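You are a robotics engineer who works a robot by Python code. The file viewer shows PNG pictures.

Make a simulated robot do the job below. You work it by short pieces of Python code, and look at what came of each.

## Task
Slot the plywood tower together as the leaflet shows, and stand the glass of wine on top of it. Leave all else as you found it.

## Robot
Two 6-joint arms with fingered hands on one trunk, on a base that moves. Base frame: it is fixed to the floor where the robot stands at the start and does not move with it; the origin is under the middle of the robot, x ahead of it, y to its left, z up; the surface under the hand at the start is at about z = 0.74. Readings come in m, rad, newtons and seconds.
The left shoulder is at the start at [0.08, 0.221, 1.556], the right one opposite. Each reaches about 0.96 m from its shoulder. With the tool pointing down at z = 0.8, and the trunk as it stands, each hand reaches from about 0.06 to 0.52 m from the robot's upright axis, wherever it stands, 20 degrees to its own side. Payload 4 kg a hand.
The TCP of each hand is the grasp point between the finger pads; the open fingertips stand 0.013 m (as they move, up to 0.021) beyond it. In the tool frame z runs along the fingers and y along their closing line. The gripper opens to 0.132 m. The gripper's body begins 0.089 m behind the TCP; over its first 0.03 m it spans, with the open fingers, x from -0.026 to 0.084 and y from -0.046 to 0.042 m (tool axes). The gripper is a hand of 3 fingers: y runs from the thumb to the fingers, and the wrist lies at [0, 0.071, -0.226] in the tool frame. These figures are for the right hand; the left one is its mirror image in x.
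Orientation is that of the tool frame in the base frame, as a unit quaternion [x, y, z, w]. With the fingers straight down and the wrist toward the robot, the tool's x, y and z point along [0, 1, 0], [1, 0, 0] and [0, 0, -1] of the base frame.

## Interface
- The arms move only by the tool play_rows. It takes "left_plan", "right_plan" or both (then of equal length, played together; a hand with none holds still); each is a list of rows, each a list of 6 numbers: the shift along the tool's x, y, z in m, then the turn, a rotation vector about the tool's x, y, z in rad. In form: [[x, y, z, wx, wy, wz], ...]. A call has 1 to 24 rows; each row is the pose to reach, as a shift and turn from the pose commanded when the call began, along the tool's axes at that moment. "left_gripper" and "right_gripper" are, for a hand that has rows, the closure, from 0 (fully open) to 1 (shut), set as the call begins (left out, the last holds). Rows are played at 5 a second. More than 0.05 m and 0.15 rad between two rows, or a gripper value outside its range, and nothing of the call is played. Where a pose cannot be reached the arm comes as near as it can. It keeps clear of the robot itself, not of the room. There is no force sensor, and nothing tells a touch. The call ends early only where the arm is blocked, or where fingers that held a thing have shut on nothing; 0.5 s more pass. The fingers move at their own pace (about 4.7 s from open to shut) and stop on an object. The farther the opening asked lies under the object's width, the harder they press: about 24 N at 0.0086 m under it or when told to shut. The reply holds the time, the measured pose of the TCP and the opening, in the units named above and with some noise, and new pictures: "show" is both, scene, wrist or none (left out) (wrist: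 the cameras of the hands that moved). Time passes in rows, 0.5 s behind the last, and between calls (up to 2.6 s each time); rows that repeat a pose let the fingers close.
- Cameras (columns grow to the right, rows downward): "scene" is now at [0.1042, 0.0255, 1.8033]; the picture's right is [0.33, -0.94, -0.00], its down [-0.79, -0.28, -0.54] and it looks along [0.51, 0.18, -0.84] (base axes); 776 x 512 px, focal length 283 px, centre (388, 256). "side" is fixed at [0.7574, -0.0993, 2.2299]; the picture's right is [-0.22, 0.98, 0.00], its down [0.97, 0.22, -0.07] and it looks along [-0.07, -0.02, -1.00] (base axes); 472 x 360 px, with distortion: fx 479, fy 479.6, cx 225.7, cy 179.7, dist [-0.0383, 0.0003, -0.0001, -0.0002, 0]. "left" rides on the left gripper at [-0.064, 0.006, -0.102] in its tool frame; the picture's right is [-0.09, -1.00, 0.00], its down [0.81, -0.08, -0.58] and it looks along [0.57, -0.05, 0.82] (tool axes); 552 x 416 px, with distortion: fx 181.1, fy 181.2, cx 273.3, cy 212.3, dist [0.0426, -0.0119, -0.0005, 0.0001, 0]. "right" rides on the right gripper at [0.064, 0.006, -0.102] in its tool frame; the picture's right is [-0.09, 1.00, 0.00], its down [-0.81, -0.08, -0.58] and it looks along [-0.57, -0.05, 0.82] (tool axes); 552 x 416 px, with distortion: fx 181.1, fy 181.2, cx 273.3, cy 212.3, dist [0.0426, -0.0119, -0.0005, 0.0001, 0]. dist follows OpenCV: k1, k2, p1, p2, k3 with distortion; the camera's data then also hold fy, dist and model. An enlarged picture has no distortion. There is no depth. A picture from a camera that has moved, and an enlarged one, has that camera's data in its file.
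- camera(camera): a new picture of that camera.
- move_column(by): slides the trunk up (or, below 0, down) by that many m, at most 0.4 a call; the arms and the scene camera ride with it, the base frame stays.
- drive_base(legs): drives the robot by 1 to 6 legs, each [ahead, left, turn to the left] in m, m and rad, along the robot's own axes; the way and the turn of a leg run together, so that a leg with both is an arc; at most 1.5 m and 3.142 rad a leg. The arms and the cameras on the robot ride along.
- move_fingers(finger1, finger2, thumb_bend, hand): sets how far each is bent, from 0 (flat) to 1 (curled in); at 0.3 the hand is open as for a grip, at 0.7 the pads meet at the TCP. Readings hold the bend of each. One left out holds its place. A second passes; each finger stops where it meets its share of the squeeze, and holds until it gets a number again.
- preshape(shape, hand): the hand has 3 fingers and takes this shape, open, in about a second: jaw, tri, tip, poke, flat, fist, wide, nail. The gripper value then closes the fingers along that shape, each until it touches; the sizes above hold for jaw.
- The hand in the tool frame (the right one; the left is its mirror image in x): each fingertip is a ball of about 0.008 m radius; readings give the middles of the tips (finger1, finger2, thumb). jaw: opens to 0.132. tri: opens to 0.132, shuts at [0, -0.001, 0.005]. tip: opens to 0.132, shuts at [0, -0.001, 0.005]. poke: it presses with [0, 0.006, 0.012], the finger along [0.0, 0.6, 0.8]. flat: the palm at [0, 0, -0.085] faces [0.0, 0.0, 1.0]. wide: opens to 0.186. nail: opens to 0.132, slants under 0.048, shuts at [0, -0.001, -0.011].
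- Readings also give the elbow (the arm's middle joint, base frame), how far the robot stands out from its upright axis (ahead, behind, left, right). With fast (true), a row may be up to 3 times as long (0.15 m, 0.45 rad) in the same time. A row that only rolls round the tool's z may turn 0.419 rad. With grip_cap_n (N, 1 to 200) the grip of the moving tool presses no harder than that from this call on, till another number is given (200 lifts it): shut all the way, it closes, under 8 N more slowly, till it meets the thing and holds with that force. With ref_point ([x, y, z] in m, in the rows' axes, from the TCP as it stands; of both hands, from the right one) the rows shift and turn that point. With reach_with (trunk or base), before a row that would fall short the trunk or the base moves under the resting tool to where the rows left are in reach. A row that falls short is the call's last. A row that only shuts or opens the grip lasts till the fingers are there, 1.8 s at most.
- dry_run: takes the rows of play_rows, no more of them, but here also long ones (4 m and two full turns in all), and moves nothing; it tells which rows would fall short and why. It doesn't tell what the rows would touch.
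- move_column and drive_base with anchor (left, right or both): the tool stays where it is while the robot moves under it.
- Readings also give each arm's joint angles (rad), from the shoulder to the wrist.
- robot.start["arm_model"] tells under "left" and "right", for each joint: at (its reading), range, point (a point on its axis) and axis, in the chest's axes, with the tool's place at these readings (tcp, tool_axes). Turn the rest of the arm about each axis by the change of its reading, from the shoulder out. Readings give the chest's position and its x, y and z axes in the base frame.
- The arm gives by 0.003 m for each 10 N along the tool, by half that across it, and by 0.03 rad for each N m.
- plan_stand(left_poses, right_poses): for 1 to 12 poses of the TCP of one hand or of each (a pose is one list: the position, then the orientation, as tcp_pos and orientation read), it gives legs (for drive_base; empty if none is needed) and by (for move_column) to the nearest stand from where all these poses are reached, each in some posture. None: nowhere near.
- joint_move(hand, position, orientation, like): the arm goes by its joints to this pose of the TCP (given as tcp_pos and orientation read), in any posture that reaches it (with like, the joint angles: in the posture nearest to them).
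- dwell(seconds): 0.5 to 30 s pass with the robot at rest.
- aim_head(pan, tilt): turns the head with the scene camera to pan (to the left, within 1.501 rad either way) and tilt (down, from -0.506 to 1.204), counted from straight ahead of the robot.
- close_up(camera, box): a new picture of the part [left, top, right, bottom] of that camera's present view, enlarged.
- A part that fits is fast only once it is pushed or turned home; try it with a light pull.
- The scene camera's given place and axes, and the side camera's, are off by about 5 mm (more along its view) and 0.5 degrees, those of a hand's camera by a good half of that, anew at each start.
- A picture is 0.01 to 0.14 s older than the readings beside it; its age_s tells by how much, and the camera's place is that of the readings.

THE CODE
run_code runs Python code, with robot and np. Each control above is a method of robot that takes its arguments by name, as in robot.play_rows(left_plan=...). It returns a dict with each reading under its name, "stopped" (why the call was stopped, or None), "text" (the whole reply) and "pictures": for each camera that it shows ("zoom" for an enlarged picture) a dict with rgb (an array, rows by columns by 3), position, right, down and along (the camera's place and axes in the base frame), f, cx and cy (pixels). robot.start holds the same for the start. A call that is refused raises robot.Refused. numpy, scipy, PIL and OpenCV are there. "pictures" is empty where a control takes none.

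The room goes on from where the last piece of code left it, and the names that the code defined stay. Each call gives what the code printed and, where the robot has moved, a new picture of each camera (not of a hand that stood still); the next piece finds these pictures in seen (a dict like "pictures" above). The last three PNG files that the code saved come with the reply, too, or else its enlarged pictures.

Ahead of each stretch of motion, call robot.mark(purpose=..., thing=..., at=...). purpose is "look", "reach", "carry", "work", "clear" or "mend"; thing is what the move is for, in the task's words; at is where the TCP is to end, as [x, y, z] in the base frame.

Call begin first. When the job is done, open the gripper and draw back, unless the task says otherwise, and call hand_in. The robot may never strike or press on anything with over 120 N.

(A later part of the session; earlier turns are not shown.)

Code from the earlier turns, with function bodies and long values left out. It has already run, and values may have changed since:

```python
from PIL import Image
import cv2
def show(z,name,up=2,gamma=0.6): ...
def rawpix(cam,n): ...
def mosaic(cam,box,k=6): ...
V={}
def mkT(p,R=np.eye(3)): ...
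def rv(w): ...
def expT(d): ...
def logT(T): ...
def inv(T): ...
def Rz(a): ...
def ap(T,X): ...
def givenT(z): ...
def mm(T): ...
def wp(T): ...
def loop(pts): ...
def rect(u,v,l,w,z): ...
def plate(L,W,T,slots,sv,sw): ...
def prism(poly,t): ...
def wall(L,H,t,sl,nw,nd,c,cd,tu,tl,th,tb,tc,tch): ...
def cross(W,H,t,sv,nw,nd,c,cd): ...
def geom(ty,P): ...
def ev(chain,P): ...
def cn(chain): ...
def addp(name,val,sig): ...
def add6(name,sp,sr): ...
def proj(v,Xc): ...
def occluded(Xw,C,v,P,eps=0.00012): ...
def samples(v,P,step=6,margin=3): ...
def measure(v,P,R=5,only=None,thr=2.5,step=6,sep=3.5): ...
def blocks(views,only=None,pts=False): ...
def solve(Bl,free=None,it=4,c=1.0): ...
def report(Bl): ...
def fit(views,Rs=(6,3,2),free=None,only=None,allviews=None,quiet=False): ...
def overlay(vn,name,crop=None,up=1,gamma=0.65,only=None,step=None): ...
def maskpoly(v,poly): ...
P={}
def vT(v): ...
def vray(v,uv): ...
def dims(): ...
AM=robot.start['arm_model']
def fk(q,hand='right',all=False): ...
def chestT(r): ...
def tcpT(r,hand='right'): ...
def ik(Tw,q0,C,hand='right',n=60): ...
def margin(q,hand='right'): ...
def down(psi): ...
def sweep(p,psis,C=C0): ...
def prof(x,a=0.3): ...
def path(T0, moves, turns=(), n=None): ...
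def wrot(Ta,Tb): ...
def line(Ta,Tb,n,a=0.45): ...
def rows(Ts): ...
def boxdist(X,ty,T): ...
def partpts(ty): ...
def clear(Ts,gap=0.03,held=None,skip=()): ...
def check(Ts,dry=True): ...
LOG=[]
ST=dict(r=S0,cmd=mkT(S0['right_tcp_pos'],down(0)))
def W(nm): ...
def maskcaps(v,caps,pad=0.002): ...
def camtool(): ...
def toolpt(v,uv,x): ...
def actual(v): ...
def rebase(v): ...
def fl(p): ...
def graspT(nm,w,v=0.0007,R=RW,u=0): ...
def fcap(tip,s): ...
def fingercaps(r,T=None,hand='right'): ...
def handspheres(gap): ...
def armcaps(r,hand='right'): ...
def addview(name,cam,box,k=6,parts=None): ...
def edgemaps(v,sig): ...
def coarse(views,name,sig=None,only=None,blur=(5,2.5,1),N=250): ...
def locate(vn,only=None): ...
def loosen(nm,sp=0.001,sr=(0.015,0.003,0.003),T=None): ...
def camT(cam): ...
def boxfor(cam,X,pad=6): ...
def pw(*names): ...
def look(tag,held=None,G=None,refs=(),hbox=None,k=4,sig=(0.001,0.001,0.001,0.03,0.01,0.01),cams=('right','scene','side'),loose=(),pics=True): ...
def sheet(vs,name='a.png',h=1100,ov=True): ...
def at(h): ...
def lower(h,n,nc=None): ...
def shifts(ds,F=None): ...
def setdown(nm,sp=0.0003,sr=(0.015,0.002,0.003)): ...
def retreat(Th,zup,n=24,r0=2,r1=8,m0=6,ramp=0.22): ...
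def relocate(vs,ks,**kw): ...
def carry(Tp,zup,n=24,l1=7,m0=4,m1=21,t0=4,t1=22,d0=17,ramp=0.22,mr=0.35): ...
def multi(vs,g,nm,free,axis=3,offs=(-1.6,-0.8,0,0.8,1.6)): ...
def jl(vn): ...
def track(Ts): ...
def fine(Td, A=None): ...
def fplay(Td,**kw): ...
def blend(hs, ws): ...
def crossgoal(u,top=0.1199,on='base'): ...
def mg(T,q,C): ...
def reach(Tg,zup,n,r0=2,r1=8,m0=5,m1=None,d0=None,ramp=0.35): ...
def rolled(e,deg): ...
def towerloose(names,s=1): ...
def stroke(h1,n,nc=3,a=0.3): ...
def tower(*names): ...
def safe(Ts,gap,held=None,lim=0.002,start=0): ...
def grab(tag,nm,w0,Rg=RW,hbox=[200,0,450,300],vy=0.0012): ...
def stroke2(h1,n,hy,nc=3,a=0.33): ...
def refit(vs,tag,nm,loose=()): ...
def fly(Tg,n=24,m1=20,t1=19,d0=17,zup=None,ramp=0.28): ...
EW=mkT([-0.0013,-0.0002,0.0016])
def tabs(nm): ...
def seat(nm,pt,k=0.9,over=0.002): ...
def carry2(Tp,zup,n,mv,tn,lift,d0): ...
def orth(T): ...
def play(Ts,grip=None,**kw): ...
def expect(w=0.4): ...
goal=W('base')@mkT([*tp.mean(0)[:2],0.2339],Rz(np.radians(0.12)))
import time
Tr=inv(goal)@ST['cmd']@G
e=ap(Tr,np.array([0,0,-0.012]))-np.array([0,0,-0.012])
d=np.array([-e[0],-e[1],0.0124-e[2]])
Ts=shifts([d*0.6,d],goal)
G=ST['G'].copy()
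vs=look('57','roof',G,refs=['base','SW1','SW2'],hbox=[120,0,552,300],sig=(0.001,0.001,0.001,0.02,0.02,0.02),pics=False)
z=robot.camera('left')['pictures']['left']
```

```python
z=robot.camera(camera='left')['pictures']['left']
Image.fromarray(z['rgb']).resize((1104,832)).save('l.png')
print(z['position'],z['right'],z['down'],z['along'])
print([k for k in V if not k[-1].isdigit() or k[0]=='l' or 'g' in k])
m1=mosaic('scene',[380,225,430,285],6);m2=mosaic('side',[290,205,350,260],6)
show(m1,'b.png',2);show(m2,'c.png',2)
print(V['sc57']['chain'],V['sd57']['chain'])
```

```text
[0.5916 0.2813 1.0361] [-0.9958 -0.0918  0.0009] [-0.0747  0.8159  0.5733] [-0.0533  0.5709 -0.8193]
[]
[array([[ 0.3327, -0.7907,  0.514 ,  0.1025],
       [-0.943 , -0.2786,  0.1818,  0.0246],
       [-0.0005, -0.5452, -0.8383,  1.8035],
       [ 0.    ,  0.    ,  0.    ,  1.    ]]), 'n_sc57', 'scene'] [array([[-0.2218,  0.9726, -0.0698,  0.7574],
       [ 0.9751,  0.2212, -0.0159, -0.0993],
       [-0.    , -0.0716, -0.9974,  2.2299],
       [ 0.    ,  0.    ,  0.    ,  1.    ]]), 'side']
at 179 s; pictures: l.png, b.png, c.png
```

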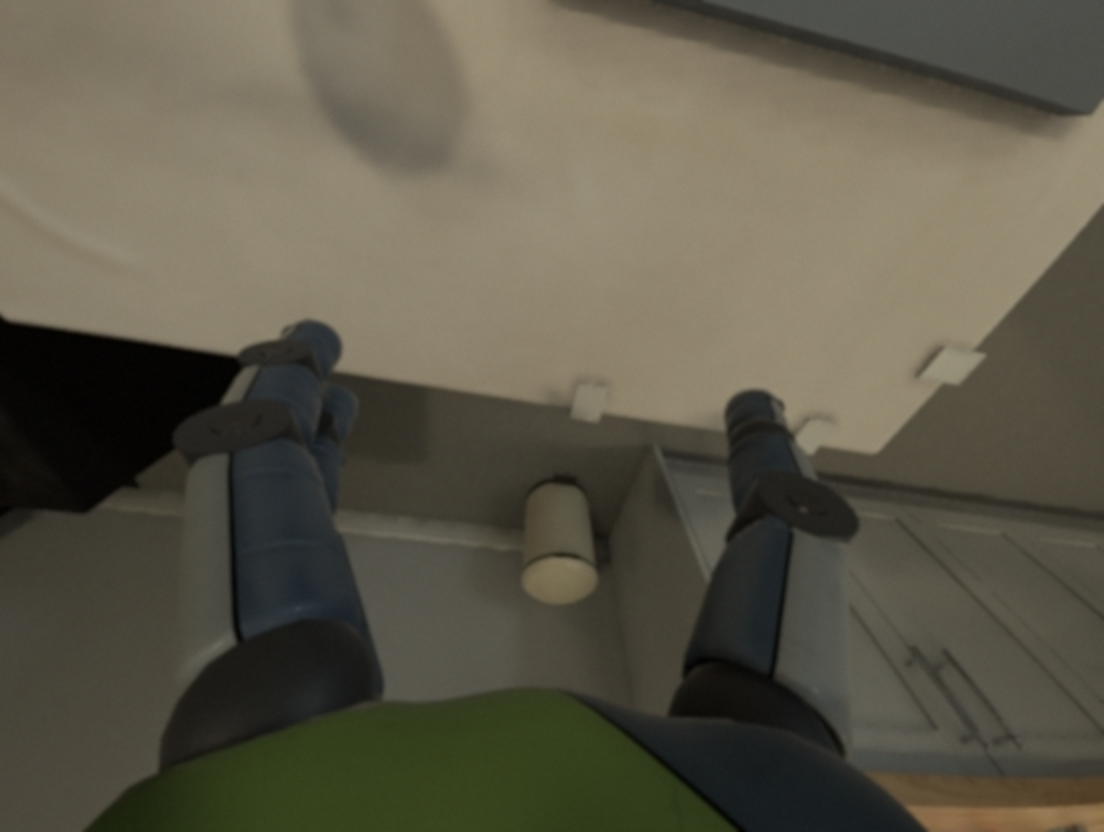

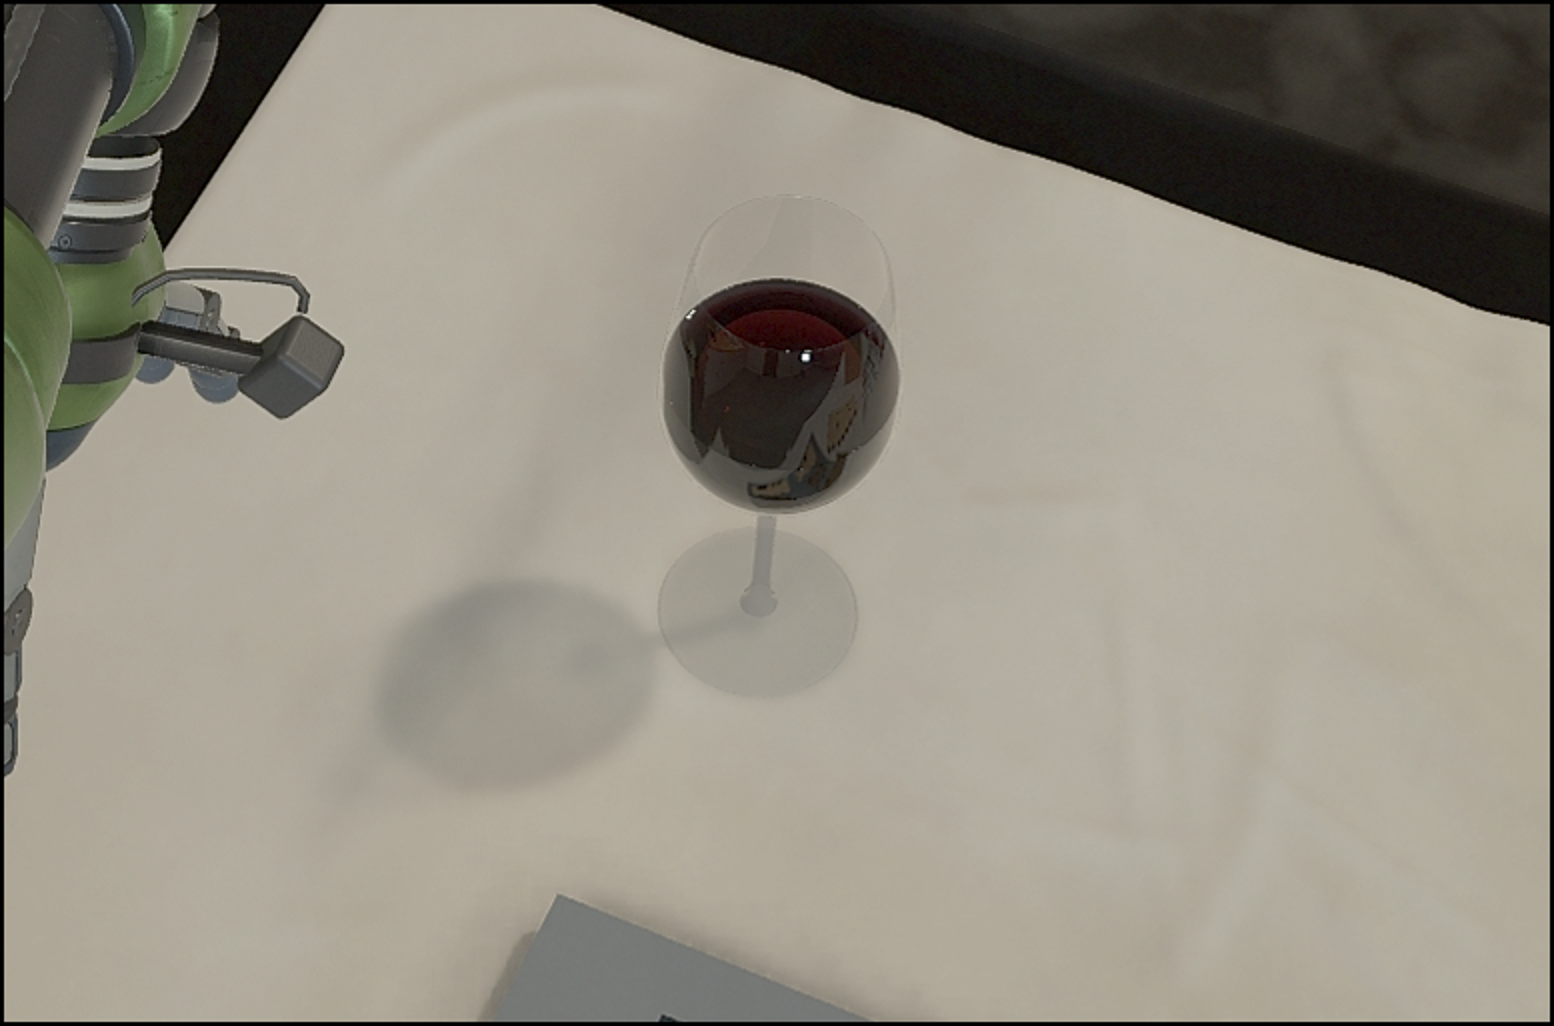

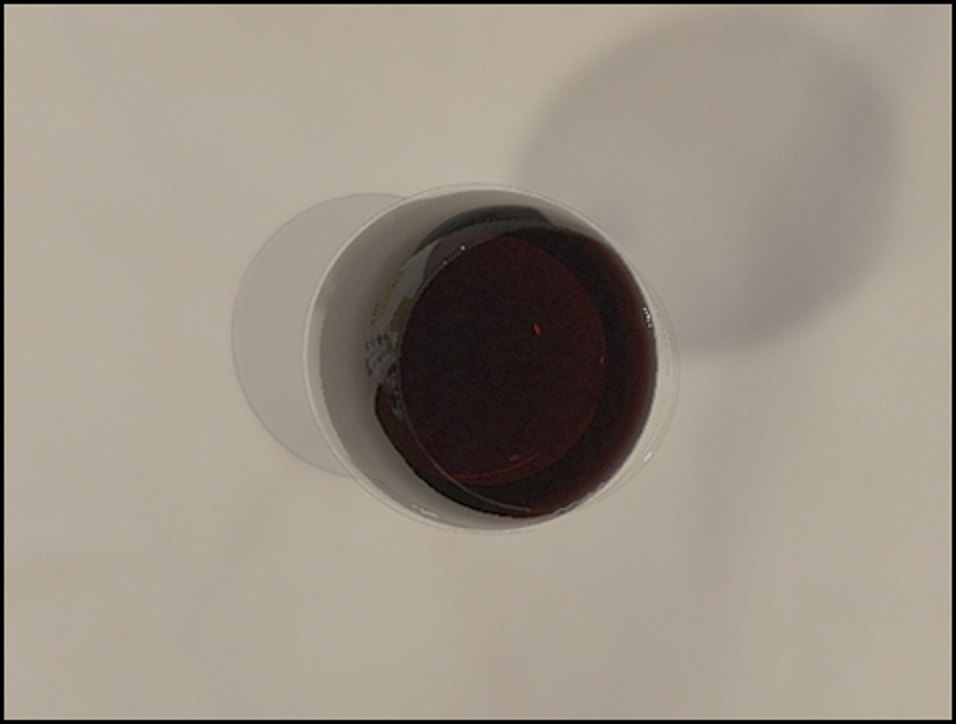

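```python
m1['chain']=V['sc57']['chain'];m2['chain']=V['sd57']['chain'];V['gsc']=m1;V['gsd']=m2
def enh(m,crop,up,name):
    l,t,r,b=crop;a=m['rgb'][t:b,l:r].astype(np.float32);bg=np.median(a.reshape(-1,3),0)
    a=np.clip(128+(a-np.percentile(a.reshape(-1,3),70,axis=0))*5,0,255).astype(np.uint8)
    a=cv2.resize(a,None,fx=up,fy=up,interpolation=cv2.INTER_CUBIC)
    if name:Image.fromarray(a).save(name)
    return a
def avgmos(cam,box,k,n=8):
    ms=[mosaic(cam,box,k) for _ in range(n)];m=dict(ms[0]);m['rgb']=np.mean([x['rgb'].astype(np.float32) for x in ms],0);return m
a1=avgmos('scene',[380,225,430,285],6);a2=avgmos('side',[290,205,350,260],6)
a1['chain']=m1['chain'];a2['chain']=m2['chain']
enh(a1,[300,80,480,370],4,'b.png');enh(a2,[90,70,370,290],4,'c.png');
```

```text
at 179 s; pictures: b.png, c.png
```

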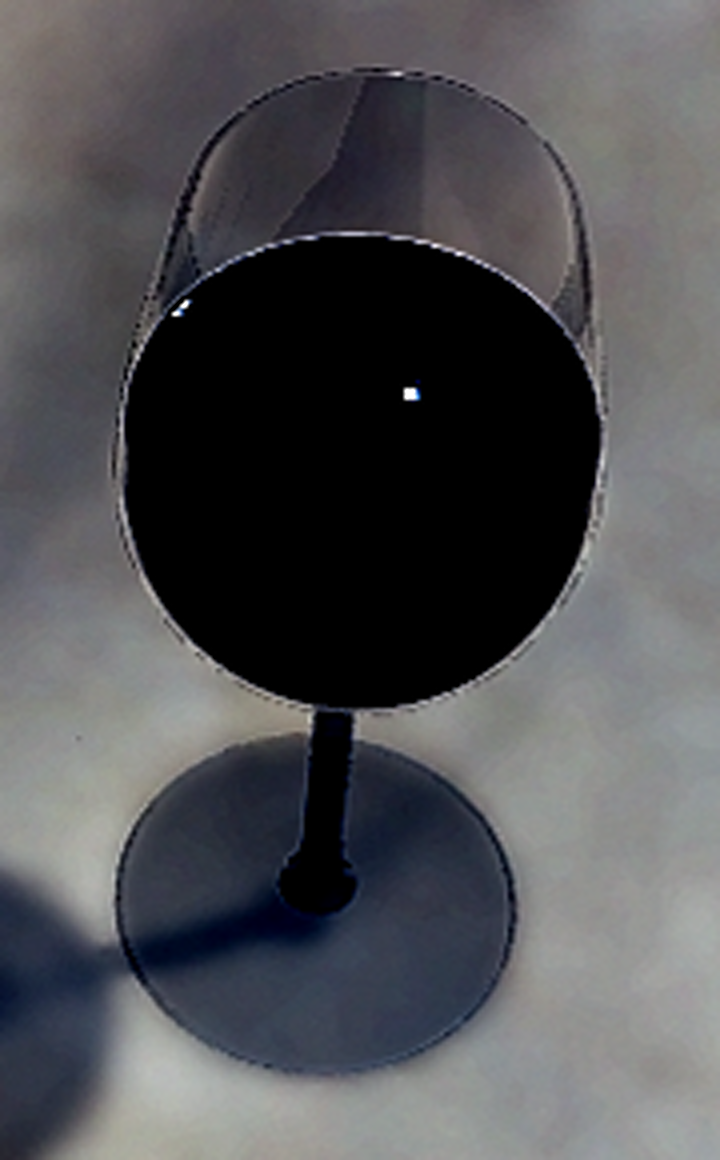

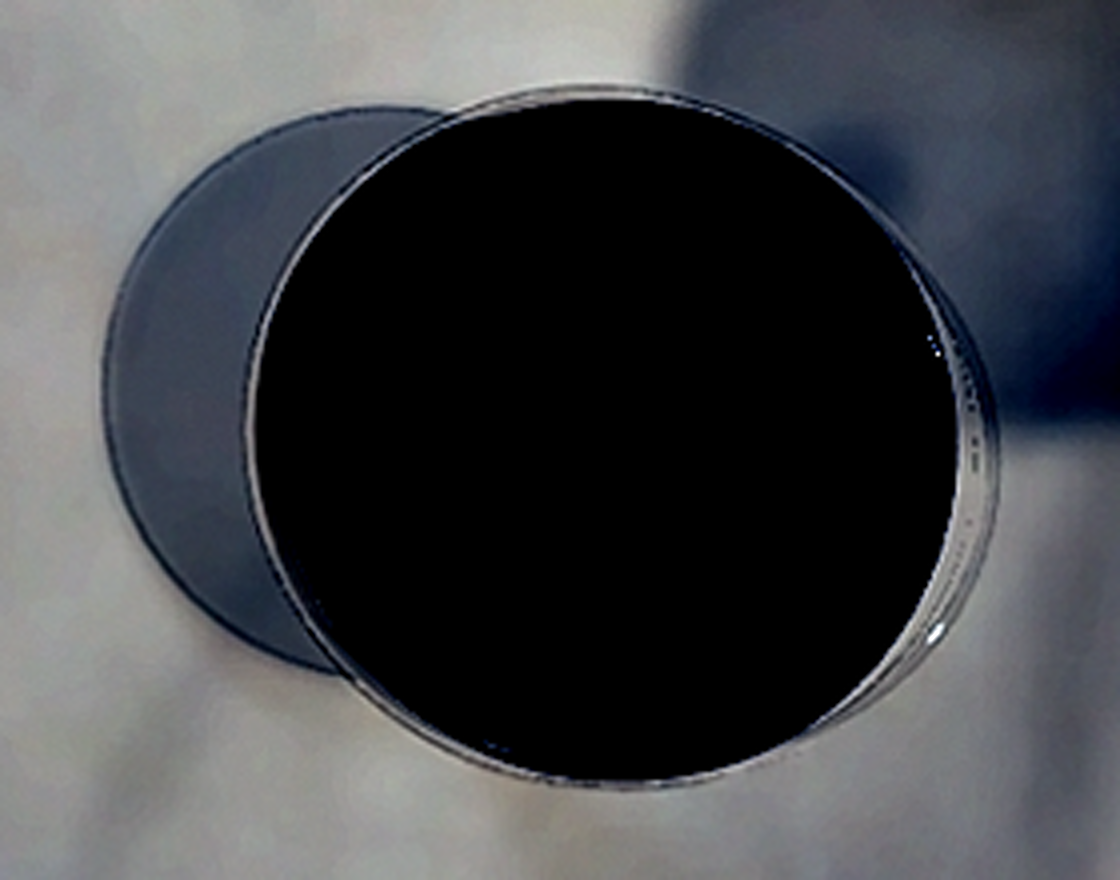

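```python
from scipy.optimize import least_squares
def rays(m,pts,org,up):
    T=ev(m['chain'],P);uv=np.array(pts,float)/up+org;d=np.c_[(uv[:,0]-m['cx'])/m['f'],(uv[:,1]-m['cy'])/m['f'],np.ones(len(uv))]@T[:3,:3].T
    return T[:3,3],d
def rz(R,z,c):
    o,d=R;t=(z-o[2])/d[:,2];return np.linalg.norm(o[:2]+t[:,None]*d[:,:2]-c,axis=1)
f1=rays(a1,[(115,900),(517,910),(315,1076),(160,1012),(470,1015),(190,770),(440,773),(270,737)],[300,80],4)
f2=rays(a2,[(101,390),(120,290),(190,183),(290,120),(385,103),(125,505),(200,605),(300,665)],[90,70],4)
r1=rays(a1,[(380,69),(270,90),(220,130),(490,100),(545,147),(370,378)],[300,80],4)
r2=rays(a2,[(1000,450),(985,360),(975,570),(920,655),(438,456),(690,742)],[90,70],4)
b1=rays(a1,[(200,155),(178,215),(160,275),(140,335),(122,390),(114,460),(122,535),(160,615),(230,680),(340,716),(450,697),(540,640),(595,555),(607,480),(607,400),(600,330),(594,265),(585,210)],[300,80],4)
b2=rays(a2,[(243,430),(265,310),(340,190),(470,108),(600,86),(720,105),(275,560),(350,680),(480,765),(620,793),(740,770),(830,163)],[90,70],4)
w1=rays(a1,[(355,234),(250,253),(470,259)],[300,80],4)
for nm,Rs in (('foot',(f1,f2)),('rim',(r1,r2))):
    s=least_squares(lambda x:np.concatenate([rz(R,x[2],x[:2])-x[3] for R in Rs]),[0.75,0.17,0.745 if nm=='foot' else 0.94,0.035]);print(nm,np.round(s.x,4),np.round(s.fun*1000,1))
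    if nm=='foot':cf=s.x
    else:cr=s.x
for z in np.arange(0.82,0.95,0.005):
    c=cf[:2]+(cr[:2]-cf[:2])*(z-cf[2])/(cr[2]-cf[2]);print('%.3f  %.1f %.1f | wine %.1f'%(z,rz(b1,z,c).min()*1000,rz(b2,z,c).min()*1000,rz(w1,z,c).mean()*1000))
```

```text
foot [0.7488 0.1724 0.7413 0.0371] [-0.1  0.1  0.1  0.4 -0.5 -0.3  0.3  0.1  0.2 -0.  -0.1 -0.   0.   0.2 -0.2 -0.1]
rim [0.7487 0.1726 0.9462 0.0312] [-0.   0.5  0.1 -0.2 -0.3 -0.1 -0.1  0.4 -0.5 -0.4  0.3  0.4]
0.820  10.9 31.9 | wine 93.1
0.825  14.2 32.8 | wine 89.3
0.830  17.6 33.6 | wine 85.5
0.835  20.9 34.4 | wine 81.7
0.840  24.2 35.3 | wine 77.9
0.845  27.6 36.1 | wine 74.1
0.850  30.9 36.9 | wine 70.3
0.855  34.1 37.8 | wine 66.6
0.860  36.9 38.5 | wine 62.8
0.865  38.9 39.1 | wine 59.1
0.870  40.1 39.8 | wine 55.3
0.875  40.9 40.5 | wine 51.6
0.880  40.8 40.7 | wine 48.0
0.885  41.1 40.7 | wine 44.3
0.890  40.4 40.4 | wine 40.7
0.895  39.8 39.8 | wine 37.1
0.900  38.7 39.3 | wine 33.6
0.905  38.0 38.6 | wine 30.2
0.910  37.6 38.0 | wine 26.9
0.915  36.4 37.5 | wine 23.7
0.920  35.4 36.9 | wine 20.8
0.925  34.9 36.4 | wine 18.1
0.930  34.4 35.9 | wine 15.9
0.935  33.3 35.4 | wine 14.2
0.940  32.6 35.0 | wine 13.3
0.945  31.9 34.6 | wine 13.9
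at 179 s; pictures: none, as the robot has not moved
```

```python
GC=np.array([0.7487,0.1725,0.879]);RT=W('roof')[:3,3].copy();print(RT, 'table z', W('base')[2,3]-P['Tb'],W('rack')[2,3]-P['Tk'])
for h in ('left','right'):
    print(h);print(np.round(AM[h]['range'],2).tolist());print(np.round(AM[h]['point'],3).tolist());print(np.round(AM[h]['axis'],2).tolist())
def side(hand,yaw,pitch,roll=0):
    a,b=np.radians(yaw),np.radians(pitch);z=np.array([np.cos(a)*np.cos(b),np.sin(a)*np.cos(b),-np.sin(b)]);y=np.array([-np.sin(a),np.cos(a),0])*(1 if hand=='left' else -1)
    return np.stack([np.cross(y,z),y,z],1)@rv(np.array([0,0,np.radians(roll)]))
Cn=chestT(ST['r'])
def Cd(dz): C=Cn.copy();C[2,3]+=dz;return C
rng=np.random.default_rng(0)
def allik(T,C,hand,n=8):
    r=np.array(AM[hand]['range']);out=[]
    for i in range(n):
        q0=np.array(ST['r'][hand+'_joint angles'])+(0 if i==0 else rng.normal(0,[0.3,0.3,0,0.3,1.5,1.5,1.5]));q0[2]=0
        q,e=ik(T,q0,C,hand,40)
        if e<1e-4:
            q=(q+np.pi)%(2*np.pi)-np.pi
            if margin(q,hand)>0 and not any(np.abs(q-o).max()<0.05 for o in out):out.append(q)
    return out
t0=time.time()
for hand,yaws in (('left',(-45,-25,-5)),('right',(30,50,70))):
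  for dz in (0,-0.1,-0.2,-0.3):
    for pitch in (0,20,40):
        s=''
        for yaw in yaws:
            o=[q for q in allik(mkT(GC,side(hand,yaw,pitch)),Cd(dz),hand,5) if q[3]>0]
            s+=' | %d: '%yaw+' '.join(str(np.round(q[[0,1,3,4,5,6]],1)) for q in o)
        print(hand,dz,pitch,s)
print(time.time()-t0)
```

```text
[ 0.4608 -0.3672  0.9933] table z [0.7437] [0.7429]
left
[[-1.87, 1.87], [-1.15, 2.16], [0.0, 0.0], [0.03, 2.57], [-2.86, 2.86], [-2.01, 2.01], [-3.0, 3.0]]
[[0.074, 0.22, 0.104], [0.075, 0.22, 0.001], [0.145, 0.235, -0.086], [0.337, 0.276, -0.264], [0.43, 0.296, -0.33], [0.65, 0.344, -0.391], [0.605, 0.344, -0.445]]
[[-0.0, -0.0, 1.0], [0.21, -0.98, -0.0], [0.0, 0.0, 0.0], [0.21, -0.98, -0.0], [-0.94, -0.2, 0.26], [0.17, -0.97, -0.14], [0.64, -0.0, 0.77]]
right
[[-1.87, 1.87], [-1.15, 2.16], [0.0, 0.0], [0.03, 2.57], [-2.86, 2.86], [-2.01, 2.01], [-3.0, 3.0]]
[[0.074, -0.222, 0.104], [0.075, -0.222, 0.0], [0.138, -0.203, -0.091], [0.314, -0.151, -0.282], [0.409, -0.123, -0.342], [0.627, -0.058, -0.391], [0.582, -0.058, -0.445]]
[[0.0, 0.0, -1.0], [0.28, -0.96, 0.0], [0.0, 0.0, 0.0], [0.28, -0.96, 0.0], [0.94, 0.28, -0.21], [0.24, -0.95, -0.2], [-0.64, 0.0, -0.77]]
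left 0 0  | -45:  | -25:  | -5: 
left 0 20  | -45:  | -25:  | -5: 
left 0 40  | -45:  | -25:  | -5: 
left -0.1 0  | -45:  | -25:  | -5: 
left -0.1 20  | -45:  | -25: [ 0.2  0.7  0.3  1.5 -1.3 -0.3] [ 0.2  0.7  0.1  1.5 -1.3 -0.4] | -5: [ 0.1  0.3  0.9  1.5 -0.9 -0. ]
left -0.1 40  | -45:  | -25: [ 0.2  0.6  0.7  1.1 -1.3  0.3] [ 0.2  0.6  0.7 -2.   1.3 -2.8] | -5: [ 0.1  0.4  1.   1.1 -1.   0.6] [ 0.1  0.4  1.  -2.1  1.  -2.5]
left -0.2 0  | -45:  | -25: [ 0.2  0.5  0.7  1.7 -1.4 -0.4] | -5: [ 0.1  0.3  1.1  1.8 -0.9 -0.3] [ 0.1  0.3  1.1 -1.4  0.9  2.8]
left -0.2 20  | -45: [ 0.3  0.7  0.5  1.3 -1.7 -0.1] [ 0.3  0.7  0.5 -1.9  1.7  3. ] | -25: [ 0.2  0.4  1.1  1.3 -1.4  0.2] | -5: [ 0.1  0.2  1.3  1.3 -0.9  0.4] [ 0.1  0.2  1.3 -1.9  0.9 -2.7]
left -0.2 40  | -45: [ 0.2  0.7  0.7  1.  -1.7  0.3] [ 0.2  0.7  0.7 -2.1  1.7 -2.9] | -25: [ 0.2  0.5  1.2  1.  -1.5  0.6] [ 0.2  0.5  1.2 -2.1  1.5 -2.5] | -5: [ 0.1  0.3  1.4  0.9 -1.2  0.9] [ 0.1  0.3  1.4 -2.2  1.2 -2.2]
left -0.3 0  | -45: [ 0.3  0.6  0.8  1.5 -1.8 -0.2] [ 0.3  0.6  0.8 -1.6  1.8  3. ] | -25: [ 0.2  0.4  1.2  1.6 -1.4 -0. ] | -5: [ 0.1  0.2  1.4  1.5 -0.9  0.1]
left -0.3 20  | -45: [ 0.3  0.6  1.   1.3 -1.8  0.2] [ 0.3  0.6  1.  -1.8  1.8 -2.9] | -25: [ 0.2  0.4  1.4  1.3 -1.4  0.5] [ 0.2  0.4  1.4 -1.9  1.4 -2.7] | -5: [ 0.1  0.2  1.6  1.1 -1.   0.7] [ 0.1  0.2  1.6 -2.1  1.  -2.4]
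left -0.3 40  | -45: [ 0.2  0.7  1.1  1.1 -1.9  0.6] [ 0.2  0.7  1.1 -2.   1.9 -2.6] | -25: [ 0.2  0.5  1.4  1.  -1.6  0.9] [ 0.2  0.5  1.4 -2.1  1.6 -2.3] | -5: [ 0.1  0.4  1.6  0.9 -1.3  1.2] [ 0.1  0.4  1.6 -2.3  1.3 -2. ]
right 0 0  | 30:  | 50:  | 70: 
right 0 20  | 30:  | 50:  | 70: 
right 0 40  | 30:  | 50:  | 70: 
right -0.1 0  | 30:  | 50:  | 70: 
right -0.1 20  | 30:  | 50:  | 70: 
right -0.1 40  | 30:  | 50:  | 70: 
right -0.2 0  | 30:  | 50:  | 70: 
right -0.2 20  | 30: [-0.4  0.6  0.7  1.4 -0.8  0.2] [-0.4  0.6  0.7 -1.7  0.8 -3. ] | 50:  | 70: 
right -0.2 40  | 30: [-0.4  0.7  0.8  1.  -1.   0.7] [-0.4  0.7  0.8 -2.1  1.  -2.4] | 50:  | 70: 
right -0.3 0  | 30: [-0.4  0.5  1.   1.7 -0.8 -0.1] | 50: [-0.3  0.8  0.5  1.7 -1.3 -0.3] | 70: 
right -0.3 20  | 30: [-0.4  0.5  1.2  1.1 -0.9  0.6] [-0.4  0.5  1.2 -2.   0.9 -2.5] | 50: [-0.3  0.7  0.8  1.3 -1.3  0.3] [-0.3  0.7  0.8 -1.8  1.3 -2.9] | 70: 
right -0.3 40  | 30: [-0.4  0.7  1.1  0.9 -1.2  1. ] [-0.4  0.7  1.1 -2.3  1.2 -2.1] | 50: [-0.3  0.8  0.8  1.  -1.4  0.7] [-0.3  0.8  0.8 -2.1  1.4 -2.5] | 70: 
1.9530251026153564
at 179 s; pictures: none, as the robot has not moved
```

```python
PC=np.array([RT[0],RT[1],RT[2]+GC[2]-0.742])
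def sol(p,hand,yaw,pitch,dz):
    q,e=ik(mkT(p,side(hand,yaw,pitch)),[0,0.4,0,1.3,1.2,-1.0,0.3],Cd(dz),hand,80)
    return q if e<1e-4 else None
def fm(q,hand): return '   --   ' if q is None else '%s m%.2f'%(np.round(q[[0,1,3,4,5,6]],1),margin(q,hand))
for hand,yg,yp in (('left',(-25,-10,5),(-90,-70,-50)),('right',(0,15,30),(-20,0,20))):
  for dz in ((-0.08,-0.12,-0.16,-0.2) if hand=='left' else (-0.15,-0.2,-0.25)):
    for pitch in (10,30):
        print(hand,dz,pitch,'G',' | '.join('%d:'%y+fm(sol(GC,hand,y,pitch,dz),hand) for y in yg))
        print('              P',' | '.join('%d:'%y+fm(sol(PC,hand,y,pitch,dz),hand) for y in yp))
```

```text
left -0.08 10 G -25:   --    | -10:   --    | 5:[ 0.   0.4  0.5  2.1 -0.8 -0.7] m0.49
              P -90:[-0.7  0.6  1.1  1.4 -1.6  0.2] m0.40 | -70:[-0.8  0.4  1.4  1.3 -1.2  0.4] m0.80 | -50:[-0.9  0.3  1.6  1.1 -0.8  0.6] m0.96
left -0.08 30 G -25:[ 0.2  0.7  0.3  1.3 -1.2 -0.1] m0.30 | -10:[ 0.1  0.4  0.8  1.3 -1.   0.2] m0.75 | 5:[ 0.   0.3  0.9  1.3 -0.7  0.4] m0.90
              P -90:[-0.7  0.7  1.2  1.2 -1.7  0.6] m0.30 | -70:[-0.8  0.5  1.5  1.1 -1.4  0.8] m0.61 | -50:[-0.9  0.4  1.6  0.8 -1.1  1.1] m0.93
left -0.12 10 G -25:   --    | -10:[ 0.1  0.4  0.7  1.7 -1.  -0.3] m0.69 | 5:[ 0.   0.3  0.9  1.9 -0.7 -0.4] m0.84
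              P -90:[-0.7  0.6  1.2  1.4 -1.6  0.3] m0.39 | -70:[-0.8  0.4  1.5  1.3 -1.2  0.5] m0.77 | -50:[-0.9  0.3  1.6  1.  -0.8  0.8] m0.92
left -0.12 30 G -25:[ 0.2  0.5  0.8  1.2 -1.3  0.1] m0.71 | -10:[ 0.1  0.4  1.   1.2 -1.   0.4] m0.98 | 5:[ 0.   0.3  1.1  1.2 -0.7  0.6] m1.10
              P -90:[-0.7  0.7  1.2  1.2 -1.7  0.6] m0.26 | -70:[-0.8  0.5  1.5  1.1 -1.4  0.9] m0.56 | -50:[-0.9  0.4  1.7  0.8 -1.2  1.2] m0.85
left -0.16 10 G -25:[ 0.2  0.5  0.7  1.5 -1.3 -0.3] m0.67 | -10:[ 0.1  0.3  1.   1.6 -1.  -0.1] m0.94 | 5:[ 0.   0.2  1.1  1.7 -0.6 -0.1] m1.06
              P -90:[-0.7  0.6  1.3  1.5 -1.6  0.4] m0.37 | -70:[-0.8  0.4  1.6  1.3 -1.3  0.6] m0.75 | -50:[-0.9  0.3  1.7  0.9 -0.9  0.9] m0.84
left -0.16 30 G -25:[ 0.2  0.5  1.   1.2 -1.4  0.3] m0.65 | -10:[ 0.1  0.3  1.2  1.2 -1.1  0.5] m0.93 | 5:[ 0.   0.2  1.3  1.  -0.8  0.7] m1.24
              P -90:[-0.7  0.7  1.3  1.2 -1.8  0.7] m0.23 | -70:[-0.8  0.5  1.6  1.  -1.5  1. ] m0.51 | -50:[-0.9  0.5  1.7  0.7 -1.2  1.3] m0.78
left -0.2 10 G -25:[ 0.2  0.4  0.9  1.5 -1.3 -0.1] m0.67 | -10:[ 0.1  0.3  1.2  1.5 -1.   0. ] m1.01 | 5:[ 0.   0.2  1.3  1.5 -0.6  0.1] m1.23
              P -90:[-0.7  0.6  1.3  1.5 -1.6  0.5] m0.36 | -70:[-0.8  0.5  1.6  1.2 -1.3  0.7] m0.71 | -50:[-0.9  0.4  1.8  0.9 -1.   1. ] m0.78
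left -0.2 30 G -25:[ 0.2  0.4  1.1  1.2 -1.4  0.4] m0.60 | -10:[ 0.1  0.3  1.3  1.1 -1.1  0.6] m0.88 | 5:[ 0.   0.2  1.4  0.9 -0.8  0.9] m1.15
              P -90:[-0.7  0.7  1.3  1.2 -1.8  0.8] m0.20 | -70:[-0.8  0.6  1.6  1.  -1.5  1.1] m0.47 | -50:[-0.9  0.5  1.8  0.7 -1.3  1.4] m0.70
right -0.15 10 G 0:   --    | 15:   --    | 30:   --   
              P -20:[ 0.7 -0.4  2.5  1.2 -1.2  0.7] m0.10 | 0:[ 0.9 -0.2  2.3  1.5 -1.7  0.6] m0.25 | 20:[ 1.  -0.   2.1  1.7 -2.   0.6] m-0.02
right -0.15 30 G 0:[-0.6  0.7  0.6  1.1 -0.2  0.8] m0.56 | 15:[-0.5  0.6  0.6  1.3 -0.5  0.5] m0.60 | 30:[-0.4  0.8  0.4  1.4 -0.8  0.2] m0.38
              P -20:[ 0.7 -0.2  2.6  1.  -1.5  1.2] m0.00 | 0:[ 0.9 -0.1  2.4  1.3 -1.9  1.1] m0.12 | 20:[ 0.9  0.1  2.2  1.6 -2.2  1. ] m-0.15
right -0.2 10 G 0:[-0.6  0.6  0.6  2.8 -0.2 -1.1] m0.10 | 15:[-0.5  0.6  0.7  1.9 -0.5 -0.3] m0.68 | 30:[-0.4  0.6  0.6  1.7 -0.8 -0.3] m0.53
              P -20:[ 0.7 -0.3  2.6  1.2 -1.3  0.9] m-0.01 | 0:[ 0.9 -0.1  2.4  1.5 -1.7  0.8] m0.15 | 20:[ 1.   0.1  2.2  1.8 -2.   0.8] m0.00
right -0.2 30 G 0:[-0.6  0.6  0.9  0.5 -0.3  1.4] m0.85 | 15:[-0.5  0.6  0.9  1.  -0.6  0.8] m0.88 | 30:[-0.4  0.6  0.8  1.2 -0.9  0.5] m0.77
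              P -20:[ 0.7 -0.1  2.6  1.  -1.7  1.4] m-0.07 | 0:[ 0.9  0.1  2.5  1.4 -1.9  1.3] m0.08 | 20:[ 0.9  0.2  2.3  1.7 -2.2  1.2] m-0.14
right -0.25 10 G 0:[-0.6  0.5  0.9  1.5 -0.1  0.2] m0.90 | 15:[-0.5  0.5  1.   1.5 -0.5  0.1] m0.95 | 30:[-0.4  0.5  0.9  1.5 -0.8  0. ] m0.85
              P -20:[ 0.7 -0.2  2.7  1.1 -1.4  1.1] m-0.10 | 0:[ 0.9 -0.   2.5  1.5 -1.7  1. ] m0.07 | 20:[ 1.   0.1  2.3  1.8 -2.   1. ] m0.04
right -0.25 30 G 0:[-0.6  0.6  1.1  0.3 -0.5  1.6] m1.04 | 15:[-0.5  0.5  1.1  0.8 -0.7  1. ] m1.06 | 30:[-0.4  0.6  1.   1.1 -1.   0.7] m0.97
              P -20:[ 0.7  0.1  2.7  1.  -1.8  1.6] m-0.13 | 0:[ 0.9  0.2  2.5  1.5 -2.   1.5] m0.04 | 20:[ 0.9  0.3  2.3  1.8 -2.1  1.4] m-0.12
at 179 s; pictures: none, as the robot has not moved
```

```python
print('Wd',P['Wd'],'G',mm(ST['G']))
DZ=-0.13
ST['cmd']=ST['true'].copy();T0=ST['cmd']
pr=np.array([0.275,-0.475,0.955-DZ]);d=RT[:2]-pr[:2];az=np.degrees(np.arctan2(d[1],d[0]))
Rr=down(az+90)@rv(np.array([0,-np.radians(28),0]));print(az,Rr[:,2])
ty=T0[:3,1]*(-np.radians(24));Tm=mkT(pr,rv(ty)@T0[:3,:3]);Tr=mkT(pr,Rr)
dp=pr-T0[:3,3]
Ts=path(T0,[([0,0,0.0015],0,3),([0,0,dp[2]-0.0015],4,16),([dp[0],dp[1],0],8,22)],[(ty,4,18),(wrot(Tm,Tr),9,22)])
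check(Ts);clear([EW@T for T in Ts[:7]],0.088);clear([EW@T for T in Ts[7:]],0.10);clear([EW@T for T in Ts[9:]],0.132)
for i in range(3,14): print(i,np.round((Ts[i][:3,3]-T0[:3,3])*1000,1))
Tl=mkT(pr+[0,0,DZ],Rr);clear([Tl],0.132);print(ap(Tl,np.array([[0.064,0.006,-0.102],[0,0.074,0.005],[0,-0.075,0.005],[0,0.071,-0.226]])))
```

```text
Wd [0.076] G mm[-0.53 1.89 -2.61] deg[-0.01 -176.02 -0.76]
30.116366314876863 [ 0.4061  0.2356 -0.8829]
margins [ 0.14  0.14  0.14  0.14  0.14  0.14  0.15  0.15  0.15  0.15  0.19  0.27  0.37  0.29  0.24  0.21  0.22  0.21  0.01 -0.11 -0.15 -0.16] qend [ 1.3  -0.3   0.    2.27  0.55 -1.34 -3.16] max step [0.028 0.121]
dry: right hand would fall short: row 20, 21, 22 (row 20: joint 6 at its end (1 is at the shoulder); short by 0.009 m and 0.07 rad; another posture of the arm reaches the last pose; with reach_with the robot looks for a place from which the rows are in reach)
right fingertips at the last pose, as now bent (base frame): [[0.244, -0.441, 1.077], [0.262, -0.43, 1.088], [0.296, -0.511, 1.084]]
clear: hand-roof 3.6@5, hand-SW1 17.4@0, hand-SW2 12.8@0, hand-CS1 31.8@0, hand-CS2 32.2@0
clear: hand-roof 12.7@0, hand-SW1 28.0@0, hand-SW2 22.2@0
clear: 
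3 [0.  0.  1.5]
4 [0.  0.  1.9]
5 [0.  0.  4.6]
6 [ 0.  0. 11.]
7 [ 0.   0.  21.5]
8 [-0.5 -0.3 35. ]
9 [-3.8 -2.2 49.6]
10 [-12.1  -6.9  64.1]
11 [-26.2 -15.1  77.7]
12 [-45.8 -26.3  88.2]
13 [-68.9 -39.6  94.6]
clear: 
[[ 0.1817 -0.5222  1.015 ]
 [ 0.2399 -0.4098  0.9506]
 [ 0.3147 -0.5387  0.9506]
 [ 0.1476 -0.4668  1.1545]]
at 179 s; pictures: scene, side
```

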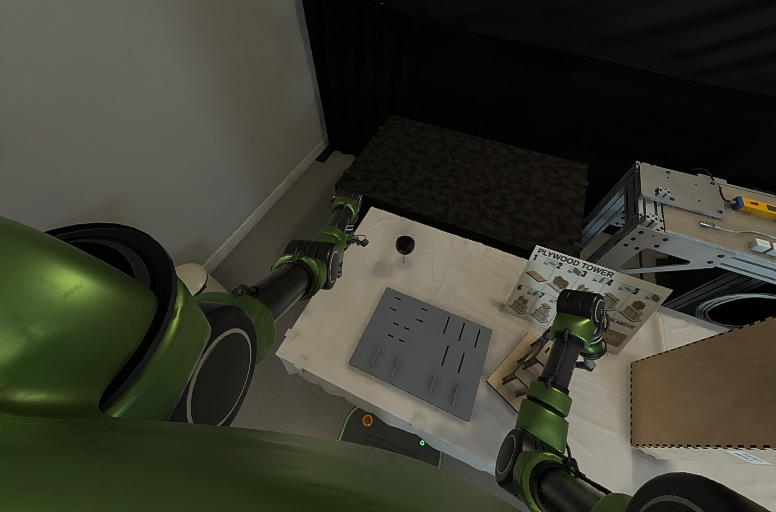

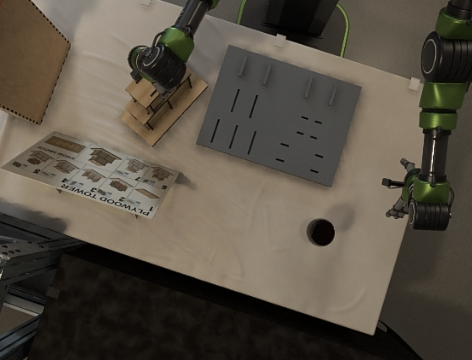

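```python
pr=np.array([0.255,-0.43,0.955-DZ]);d=RT[:2]-pr[:2];az=np.degrees(np.arctan2(d[1],d[0]))
Rr=down(az-12+90)@rv(np.array([0,-np.radians(28),0]));print(az,Rr[:,2])
ty=T0[:3,1]*(-np.radians(24));Tm=mkT(pr,rv(ty)@T0[:3,:3]);Tr=mkT(pr,Rr)
dp=pr-T0[:3,3]
Ts=path(T0,[([0,0,0.0015],0,3),([0,0,dp[2]-0.0015],4,16),([dp[0],dp[1],0],8,21)],[(ty,4,18),(wrot(Tm,Tr),9,21)])
check(Ts);clear([EW@T for T in Ts[:7]],0.088);clear([EW@T for T in Ts[7:]],0.10);clear([EW@T for T in Ts[9:]],0.132)
Tl=mkT(pr+[0,0,DZ],Rr);clear([Tl],0.132);print(ap(Tl,np.array([[0.064,0.006,-0.102],[0,0.074,0.005],[0,-0.075,0.005],[0,0.071,-0.226]])))
Xc=ap(inv(Tl@camtool()),np.array([RT,RT+[0,0,0.09],RT+[0,0,0.2],RT-[0,0,0.23]]));print(rawpix('right',Xc[:,:2]/Xc[:,2:]))
```

```text
16.961606591724262 [ 0.4677  0.0406 -0.8829]
margins [0.14 0.14 0.14 0.14 0.14 0.14 0.15 0.15 0.15 0.15 0.18 0.24 0.34 0.25 0.18 0.14 0.12 0.11 0.11 0.11 0.11] qend [ 1.16 -0.59  0.    2.45  0.15 -1.04 -2.65] max step [0.03  0.082]
dry: right hand would fall short: row 16, 17, 18, 19, 20, 21 (row 16: the arm would meet the robot's body; short by 0.03 m and 0.087 rad; another posture of the arm reaches the last pose; with reach_with the robot looks for a place from which the rows are in reach)
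right fingertips at the last pose, as now bent (base frame): [[0.242, -0.387, 1.077], [0.263, -0.385, 1.088], [0.259, -0.472, 1.084]]
clear: hand-roof 3.6@5, hand-SW1 17.4@0, hand-SW2 12.8@0, hand-CS1 31.8@0, hand-CS2 32.2@0
clear: hand-roof 12.7@0, hand-SW1 28.0@0, hand-SW2 22.2@0
clear: 
clear: 
[[ 0.1505 -0.4331  1.015 ]
 [ 0.2509 -0.3561  0.9506]
 [ 0.2638 -0.5045  0.9506]
 [ 0.1432 -0.3684  1.1545]]
[[314.0581 289.8401]
 [324.5718 364.6181]
 [342.7469 498.3617]
 [298.347  174.0095]]
at 179 s; pictures: scene, side
```

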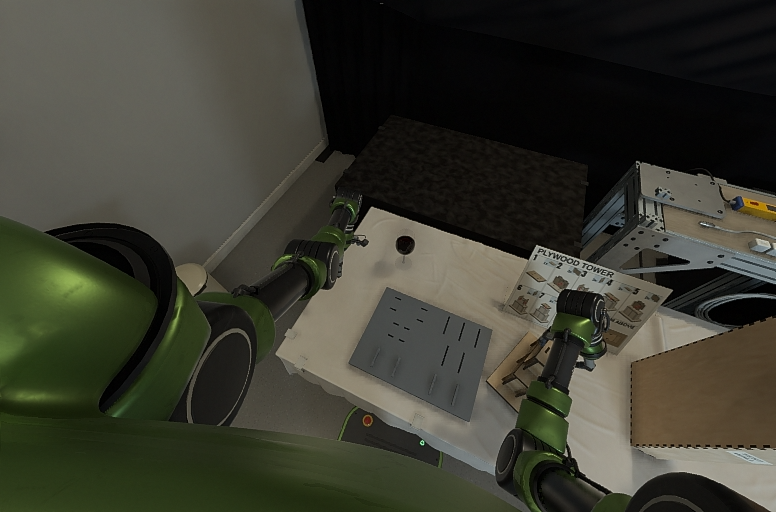

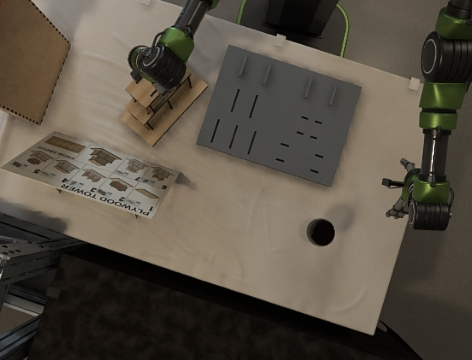

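```python
def retreat(pr,off,tilt):
    d=RT[:2]-pr[:2];az=np.degrees(np.arctan2(d[1],d[0]))
    Rr=down(az-off+90)@rv(np.array([0,-np.radians(tilt),0]))
    ty=T0[:3,1]*(-np.radians(min(24,tilt)));Tm=mkT(pr,rv(ty)@T0[:3,:3]);Tr=mkT(pr,Rr);dp=pr-T0[:3,3]
    Ts=path(T0,[([0,0,0.0015],0,3),([0,0,dp[2]-0.0015],4,15),([dp[0],0,0],8,21),([0,dp[1],0],8,19)],[(ty,4,17),(wrot(Tm,Tr),9,21)])
    Tl=mkT(pr+[0,0,DZ],Rr);Xc=ap(inv(Tl@camtool()),np.array([RT,RT+[0,0,0.09]]));print(pr,off,tilt,np.round(rawpix('right',Xc[:,:2]/Xc[:,2:])).tolist());check(Ts);return Ts
for pr,off,tilt in (([0.27,-0.485,1.08],17,22),([0.26,-0.47,1.08],15,20),([0.28,-0.50,1.08],17,24)):
    Ts=retreat(np.array(pr),off,tilt)
```

```text
[ 0.27  -0.485  1.08 ] 17 22 [[331.0, 309.0], [348.0, 396.0]]
margins [0.14 0.14 0.14 0.14 0.14 0.14 0.14 0.14 0.14 0.15 0.19 0.28 0.38 0.31 0.27 0.25 0.24 0.24 0.22 0.16 0.15] qend [ 1.17 -0.35  0.    2.33  0.21 -1.22 -2.85] max step [0.033 0.096]
dry: every row is in reach
right fingertips at the last pose, as now bent (base frame): [[0.248, -0.444, 1.073], [0.27, -0.439, 1.082], [0.281, -0.526, 1.078]]
[ 0.26 -0.47  1.08] 15 20 [[327.0, 316.0], [344.0, 406.0]]
margins [0.14 0.14 0.14 0.14 0.14 0.14 0.14 0.14 0.13 0.14 0.17 0.25 0.36 0.3  0.25 0.22 0.21 0.2  0.19 0.19 0.19] qend [ 1.14 -0.41  0.    2.37  0.12 -1.2  -2.79] max step [0.033 0.09 ]
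dry: every row is in reach
right fingertips at the last pose, as now bent (base frame): [[0.24, -0.429, 1.073], [0.262, -0.424, 1.082], [0.269, -0.511, 1.078]]
[ 0.28 -0.5   1.08] 17 24 [[330.0, 304.0], [345.0, 386.0]]
margins [0.14 0.14 0.14 0.14 0.14 0.14 0.15 0.15 0.15 0.16 0.21 0.31 0.38 0.32 0.29 0.28 0.28 0.25 0.12 0.06 0.05] qend [ 1.21 -0.29  0.    2.27  0.32 -1.25 -2.95] max step [0.033 0.106]
dry: every row is in reach
right fingertips at the last pose, as now bent (base frame): [[0.255, -0.461, 1.073], [0.276, -0.454, 1.082], [0.294, -0.54, 1.079]]
at 179 s; pictures: scene, side
```

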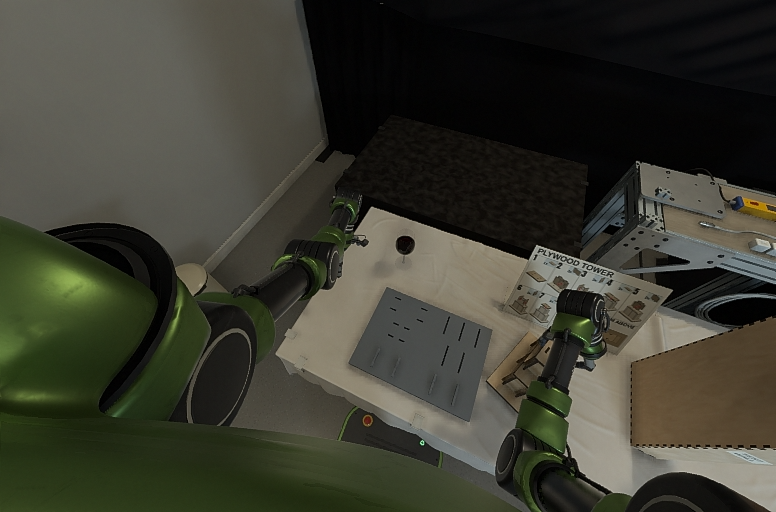

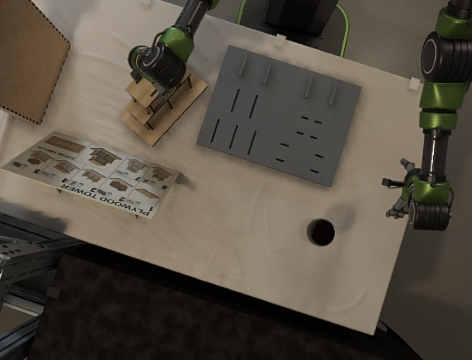

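```python
for T,r in LOG: print('%.1f'%r['t'],r['right_finger_gap'],r['right_tcp_pos'],np.round(np.array(r['right_fingertips'])[:,1],4))
```

```text
5.3 0.0277 [0.5649, 0.0813, 0.9242] [ 0.0213  0.0207 -0.0231]
7.8 0.0195 [0.5629, 0.0824, 0.8623] [ 0.0174  0.0168 -0.0182]
9.3 0.0035 [0.5634, 0.0825, 0.8631] [ 0.0075  0.0079 -0.0087]
11.7 0.0035 [0.5628, 0.0806, 1.0028] [ 0.0075  0.0079 -0.0087]
17.1 0.0038 [0.4478, -0.3927, 0.8834] [ 0.0078  0.0079 -0.0087]
18.3 0.0038 [0.4464, -0.3891, 0.8743] [ 0.0078  0.0079 -0.0087]
20.0 0.0036 [0.4487, -0.3911, 0.8604] [ 0.0078  0.0085 -0.0087]
25.8 0.0176 [0.5138, 0.0883, 0.9153] [ 0.0185  0.0158 -0.0176]
27.1 0.0176 [0.5154, 0.0858, 0.8634] [ 0.0185  0.0158 -0.0176]
28.6 0.002 [0.5124, 0.085, 0.8622] [ 0.0078  0.0081 -0.0081]
34.2 0.0017 [0.4707, -0.3449, 0.8788] [ 0.0078  0.0081 -0.0072]
35.5 0.0017 [0.4733, -0.3439, 0.8738] [ 0.0078  0.0081 -0.0072]
37.3 0.002 [0.4725, -0.3456, 0.86] [ 0.0078  0.0081 -0.0072]
41.0 0.0195 [0.5145, -0.1882, 0.8561] [ 0.0191  0.018  -0.0191]
42.4 0.0013 [0.5147, -0.188, 0.8557] [ 0.0097  0.0085 -0.0077]
46.5 0.0016 [0.3848, -0.3268, 1.0024] [ 0.0097  0.0085 -0.007 ]
49.7 0.0016 [0.3848, -0.3251, 0.8955] [ 0.0097  0.0085 -0.0088]
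51.4 0.0016 [0.3851, -0.3258, 0.8665] [ 0.0097  0.0085 -0.0067]
55.9 0.0207 [0.5215, -0.1275, 0.856] [ 0.0184  0.0183 -0.0201]
57.0 0.0014 [0.5214, -0.1309, 0.8567] [ 0.0078  0.0083 -0.0099]
61.5 0.0022 [0.4595, -0.3671, 0.9966] [ 0.0078  0.0083 -0.0091]
65.4 0.0028 [0.46, -0.3693, 0.8661] [ 0.008   0.0083 -0.0091]
70.6 0.0203 [0.5255, -0.0707, 0.8575] [ 0.0196  0.0185 -0.0187]
72.0 0.0011 [0.526, -0.071, 0.8573] [ 0.0086  0.008  -0.0084]
77.2 0.0018 [0.5385, -0.4126, 0.9944] [ 0.0082  0.008  -0.0077]
81.3 0.002 [0.5375, -0.4121, 0.8664] [ 0.0082  0.008  -0.0077]
86.4 0.091 [0.319, 0.1039, 0.812] [ 0.0525  0.0529 -0.0549]
87.7 0.091 [0.3196, 0.1034, 0.781] [ 0.0525  0.0529 -0.0549]
89.9 0.0692 [0.3199, 0.1029, 0.7811] [ 0.0448  0.0438 -0.043 ]
95.8 0.0692 [0.4599, -0.3668, 0.9102] [ 0.0448  0.0438 -0.043 ]
97.0 0.0692 [0.4609, -0.3693, 0.9032] [ 0.0448  0.0438 -0.043 ]
98.7 0.0692 [0.4601, -0.3666, 0.8903] [ 0.0448  0.0438 -0.043 ]
101.7 0.0879 [0.4588, -0.3663, 0.926] [ 0.0533  0.0525 -0.0546]
107.0 0.0175 [0.4167, 0.0962, 0.8428] [ 0.0173  0.0168 -0.0183]
108.8 0.0024 [0.4162, 0.0953, 0.8432] [ 0.0079  0.0089 -0.009 ]
113.8 0.0023 [0.4483, -0.3913, 0.9921] [ 0.0079  0.0089 -0.0081]
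115.1 0.0022 [0.4484, -0.3914, 0.9843] [ 0.0079  0.0089 -0.0102]
117.0 0.0023 [0.4473, -0.3893, 0.9741] [ 0.0079  0.0089 -0.0081]
122.8 0.0195 [0.4667, 0.091, 0.8884] [ 0.0184  0.0183 -0.0206]
124.1 0.0195 [0.464, 0.0912, 0.8423] [ 0.0184  0.0183 -0.0206]
125.8 0.0024 [0.4638, 0.0912, 0.8422] [ 0.0092  0.0088 -0.0084]
131.4 0.0023 [0.4716, -0.3472, 0.9893] [ 0.0092  0.0088 -0.0084]
132.4 0.0023 [0.4702, -0.3445, 0.9862] [ 0.0092  0.0088 -0.0084]
134.1 0.002 [0.4709, -0.346, 0.9712] [ 0.0092  0.0088 -0.008 ]
138.8 0.0192 [0.4101, -0.1509, 0.8264] [ 0.0166  0.0171 -0.018 ]
140.6 0.0024 [0.4103, -0.1506, 0.8263] [ 0.0081  0.008  -0.009 ]
145.7 0.0024 [0.4135, -0.3371, 1.0648] [ 0.0081  0.008  -0.009 ]
149.4 0.0024 [0.4142, -0.3428, 0.9681] [ 0.0081  0.008  -0.009 ]
154.6 0.0199 [0.4149, -0.0895, 0.8274] [ 0.0177  0.0182 -0.0199]
155.8 0.002 [0.415, -0.0895, 0.8272] [ 0.0086  0.0089 -0.0086]
161.0 0.0018 [0.5084, -0.3929, 1.0662] [ 0.0086  0.0089 -0.0086]
164.7 0.002 [0.5072, -0.3937, 0.9681] [ 0.0086  0.0089 -0.0086]
170.0 0.0918 [0.3024, -0.1111, 0.7809] [ 0.0547  0.053  -0.0548]
171.6 0.0695 [0.3024, -0.1111, 0.7806] [ 0.0448  0.0451 -0.0424]
176.7 0.0695 [0.4583, -0.3696, 1.0102] [ 0.0448  0.0451 -0.0424]
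177.6 0.0695 [0.4589, -0.3693, 1.0036] [ 0.0448  0.0451 -0.0424]
179.2 0.0693 [0.4591, -0.3687, 0.9916] [ 0.0448  0.0451 -0.0424]
at 179 s; pictures: none, as the robot has not moved
```

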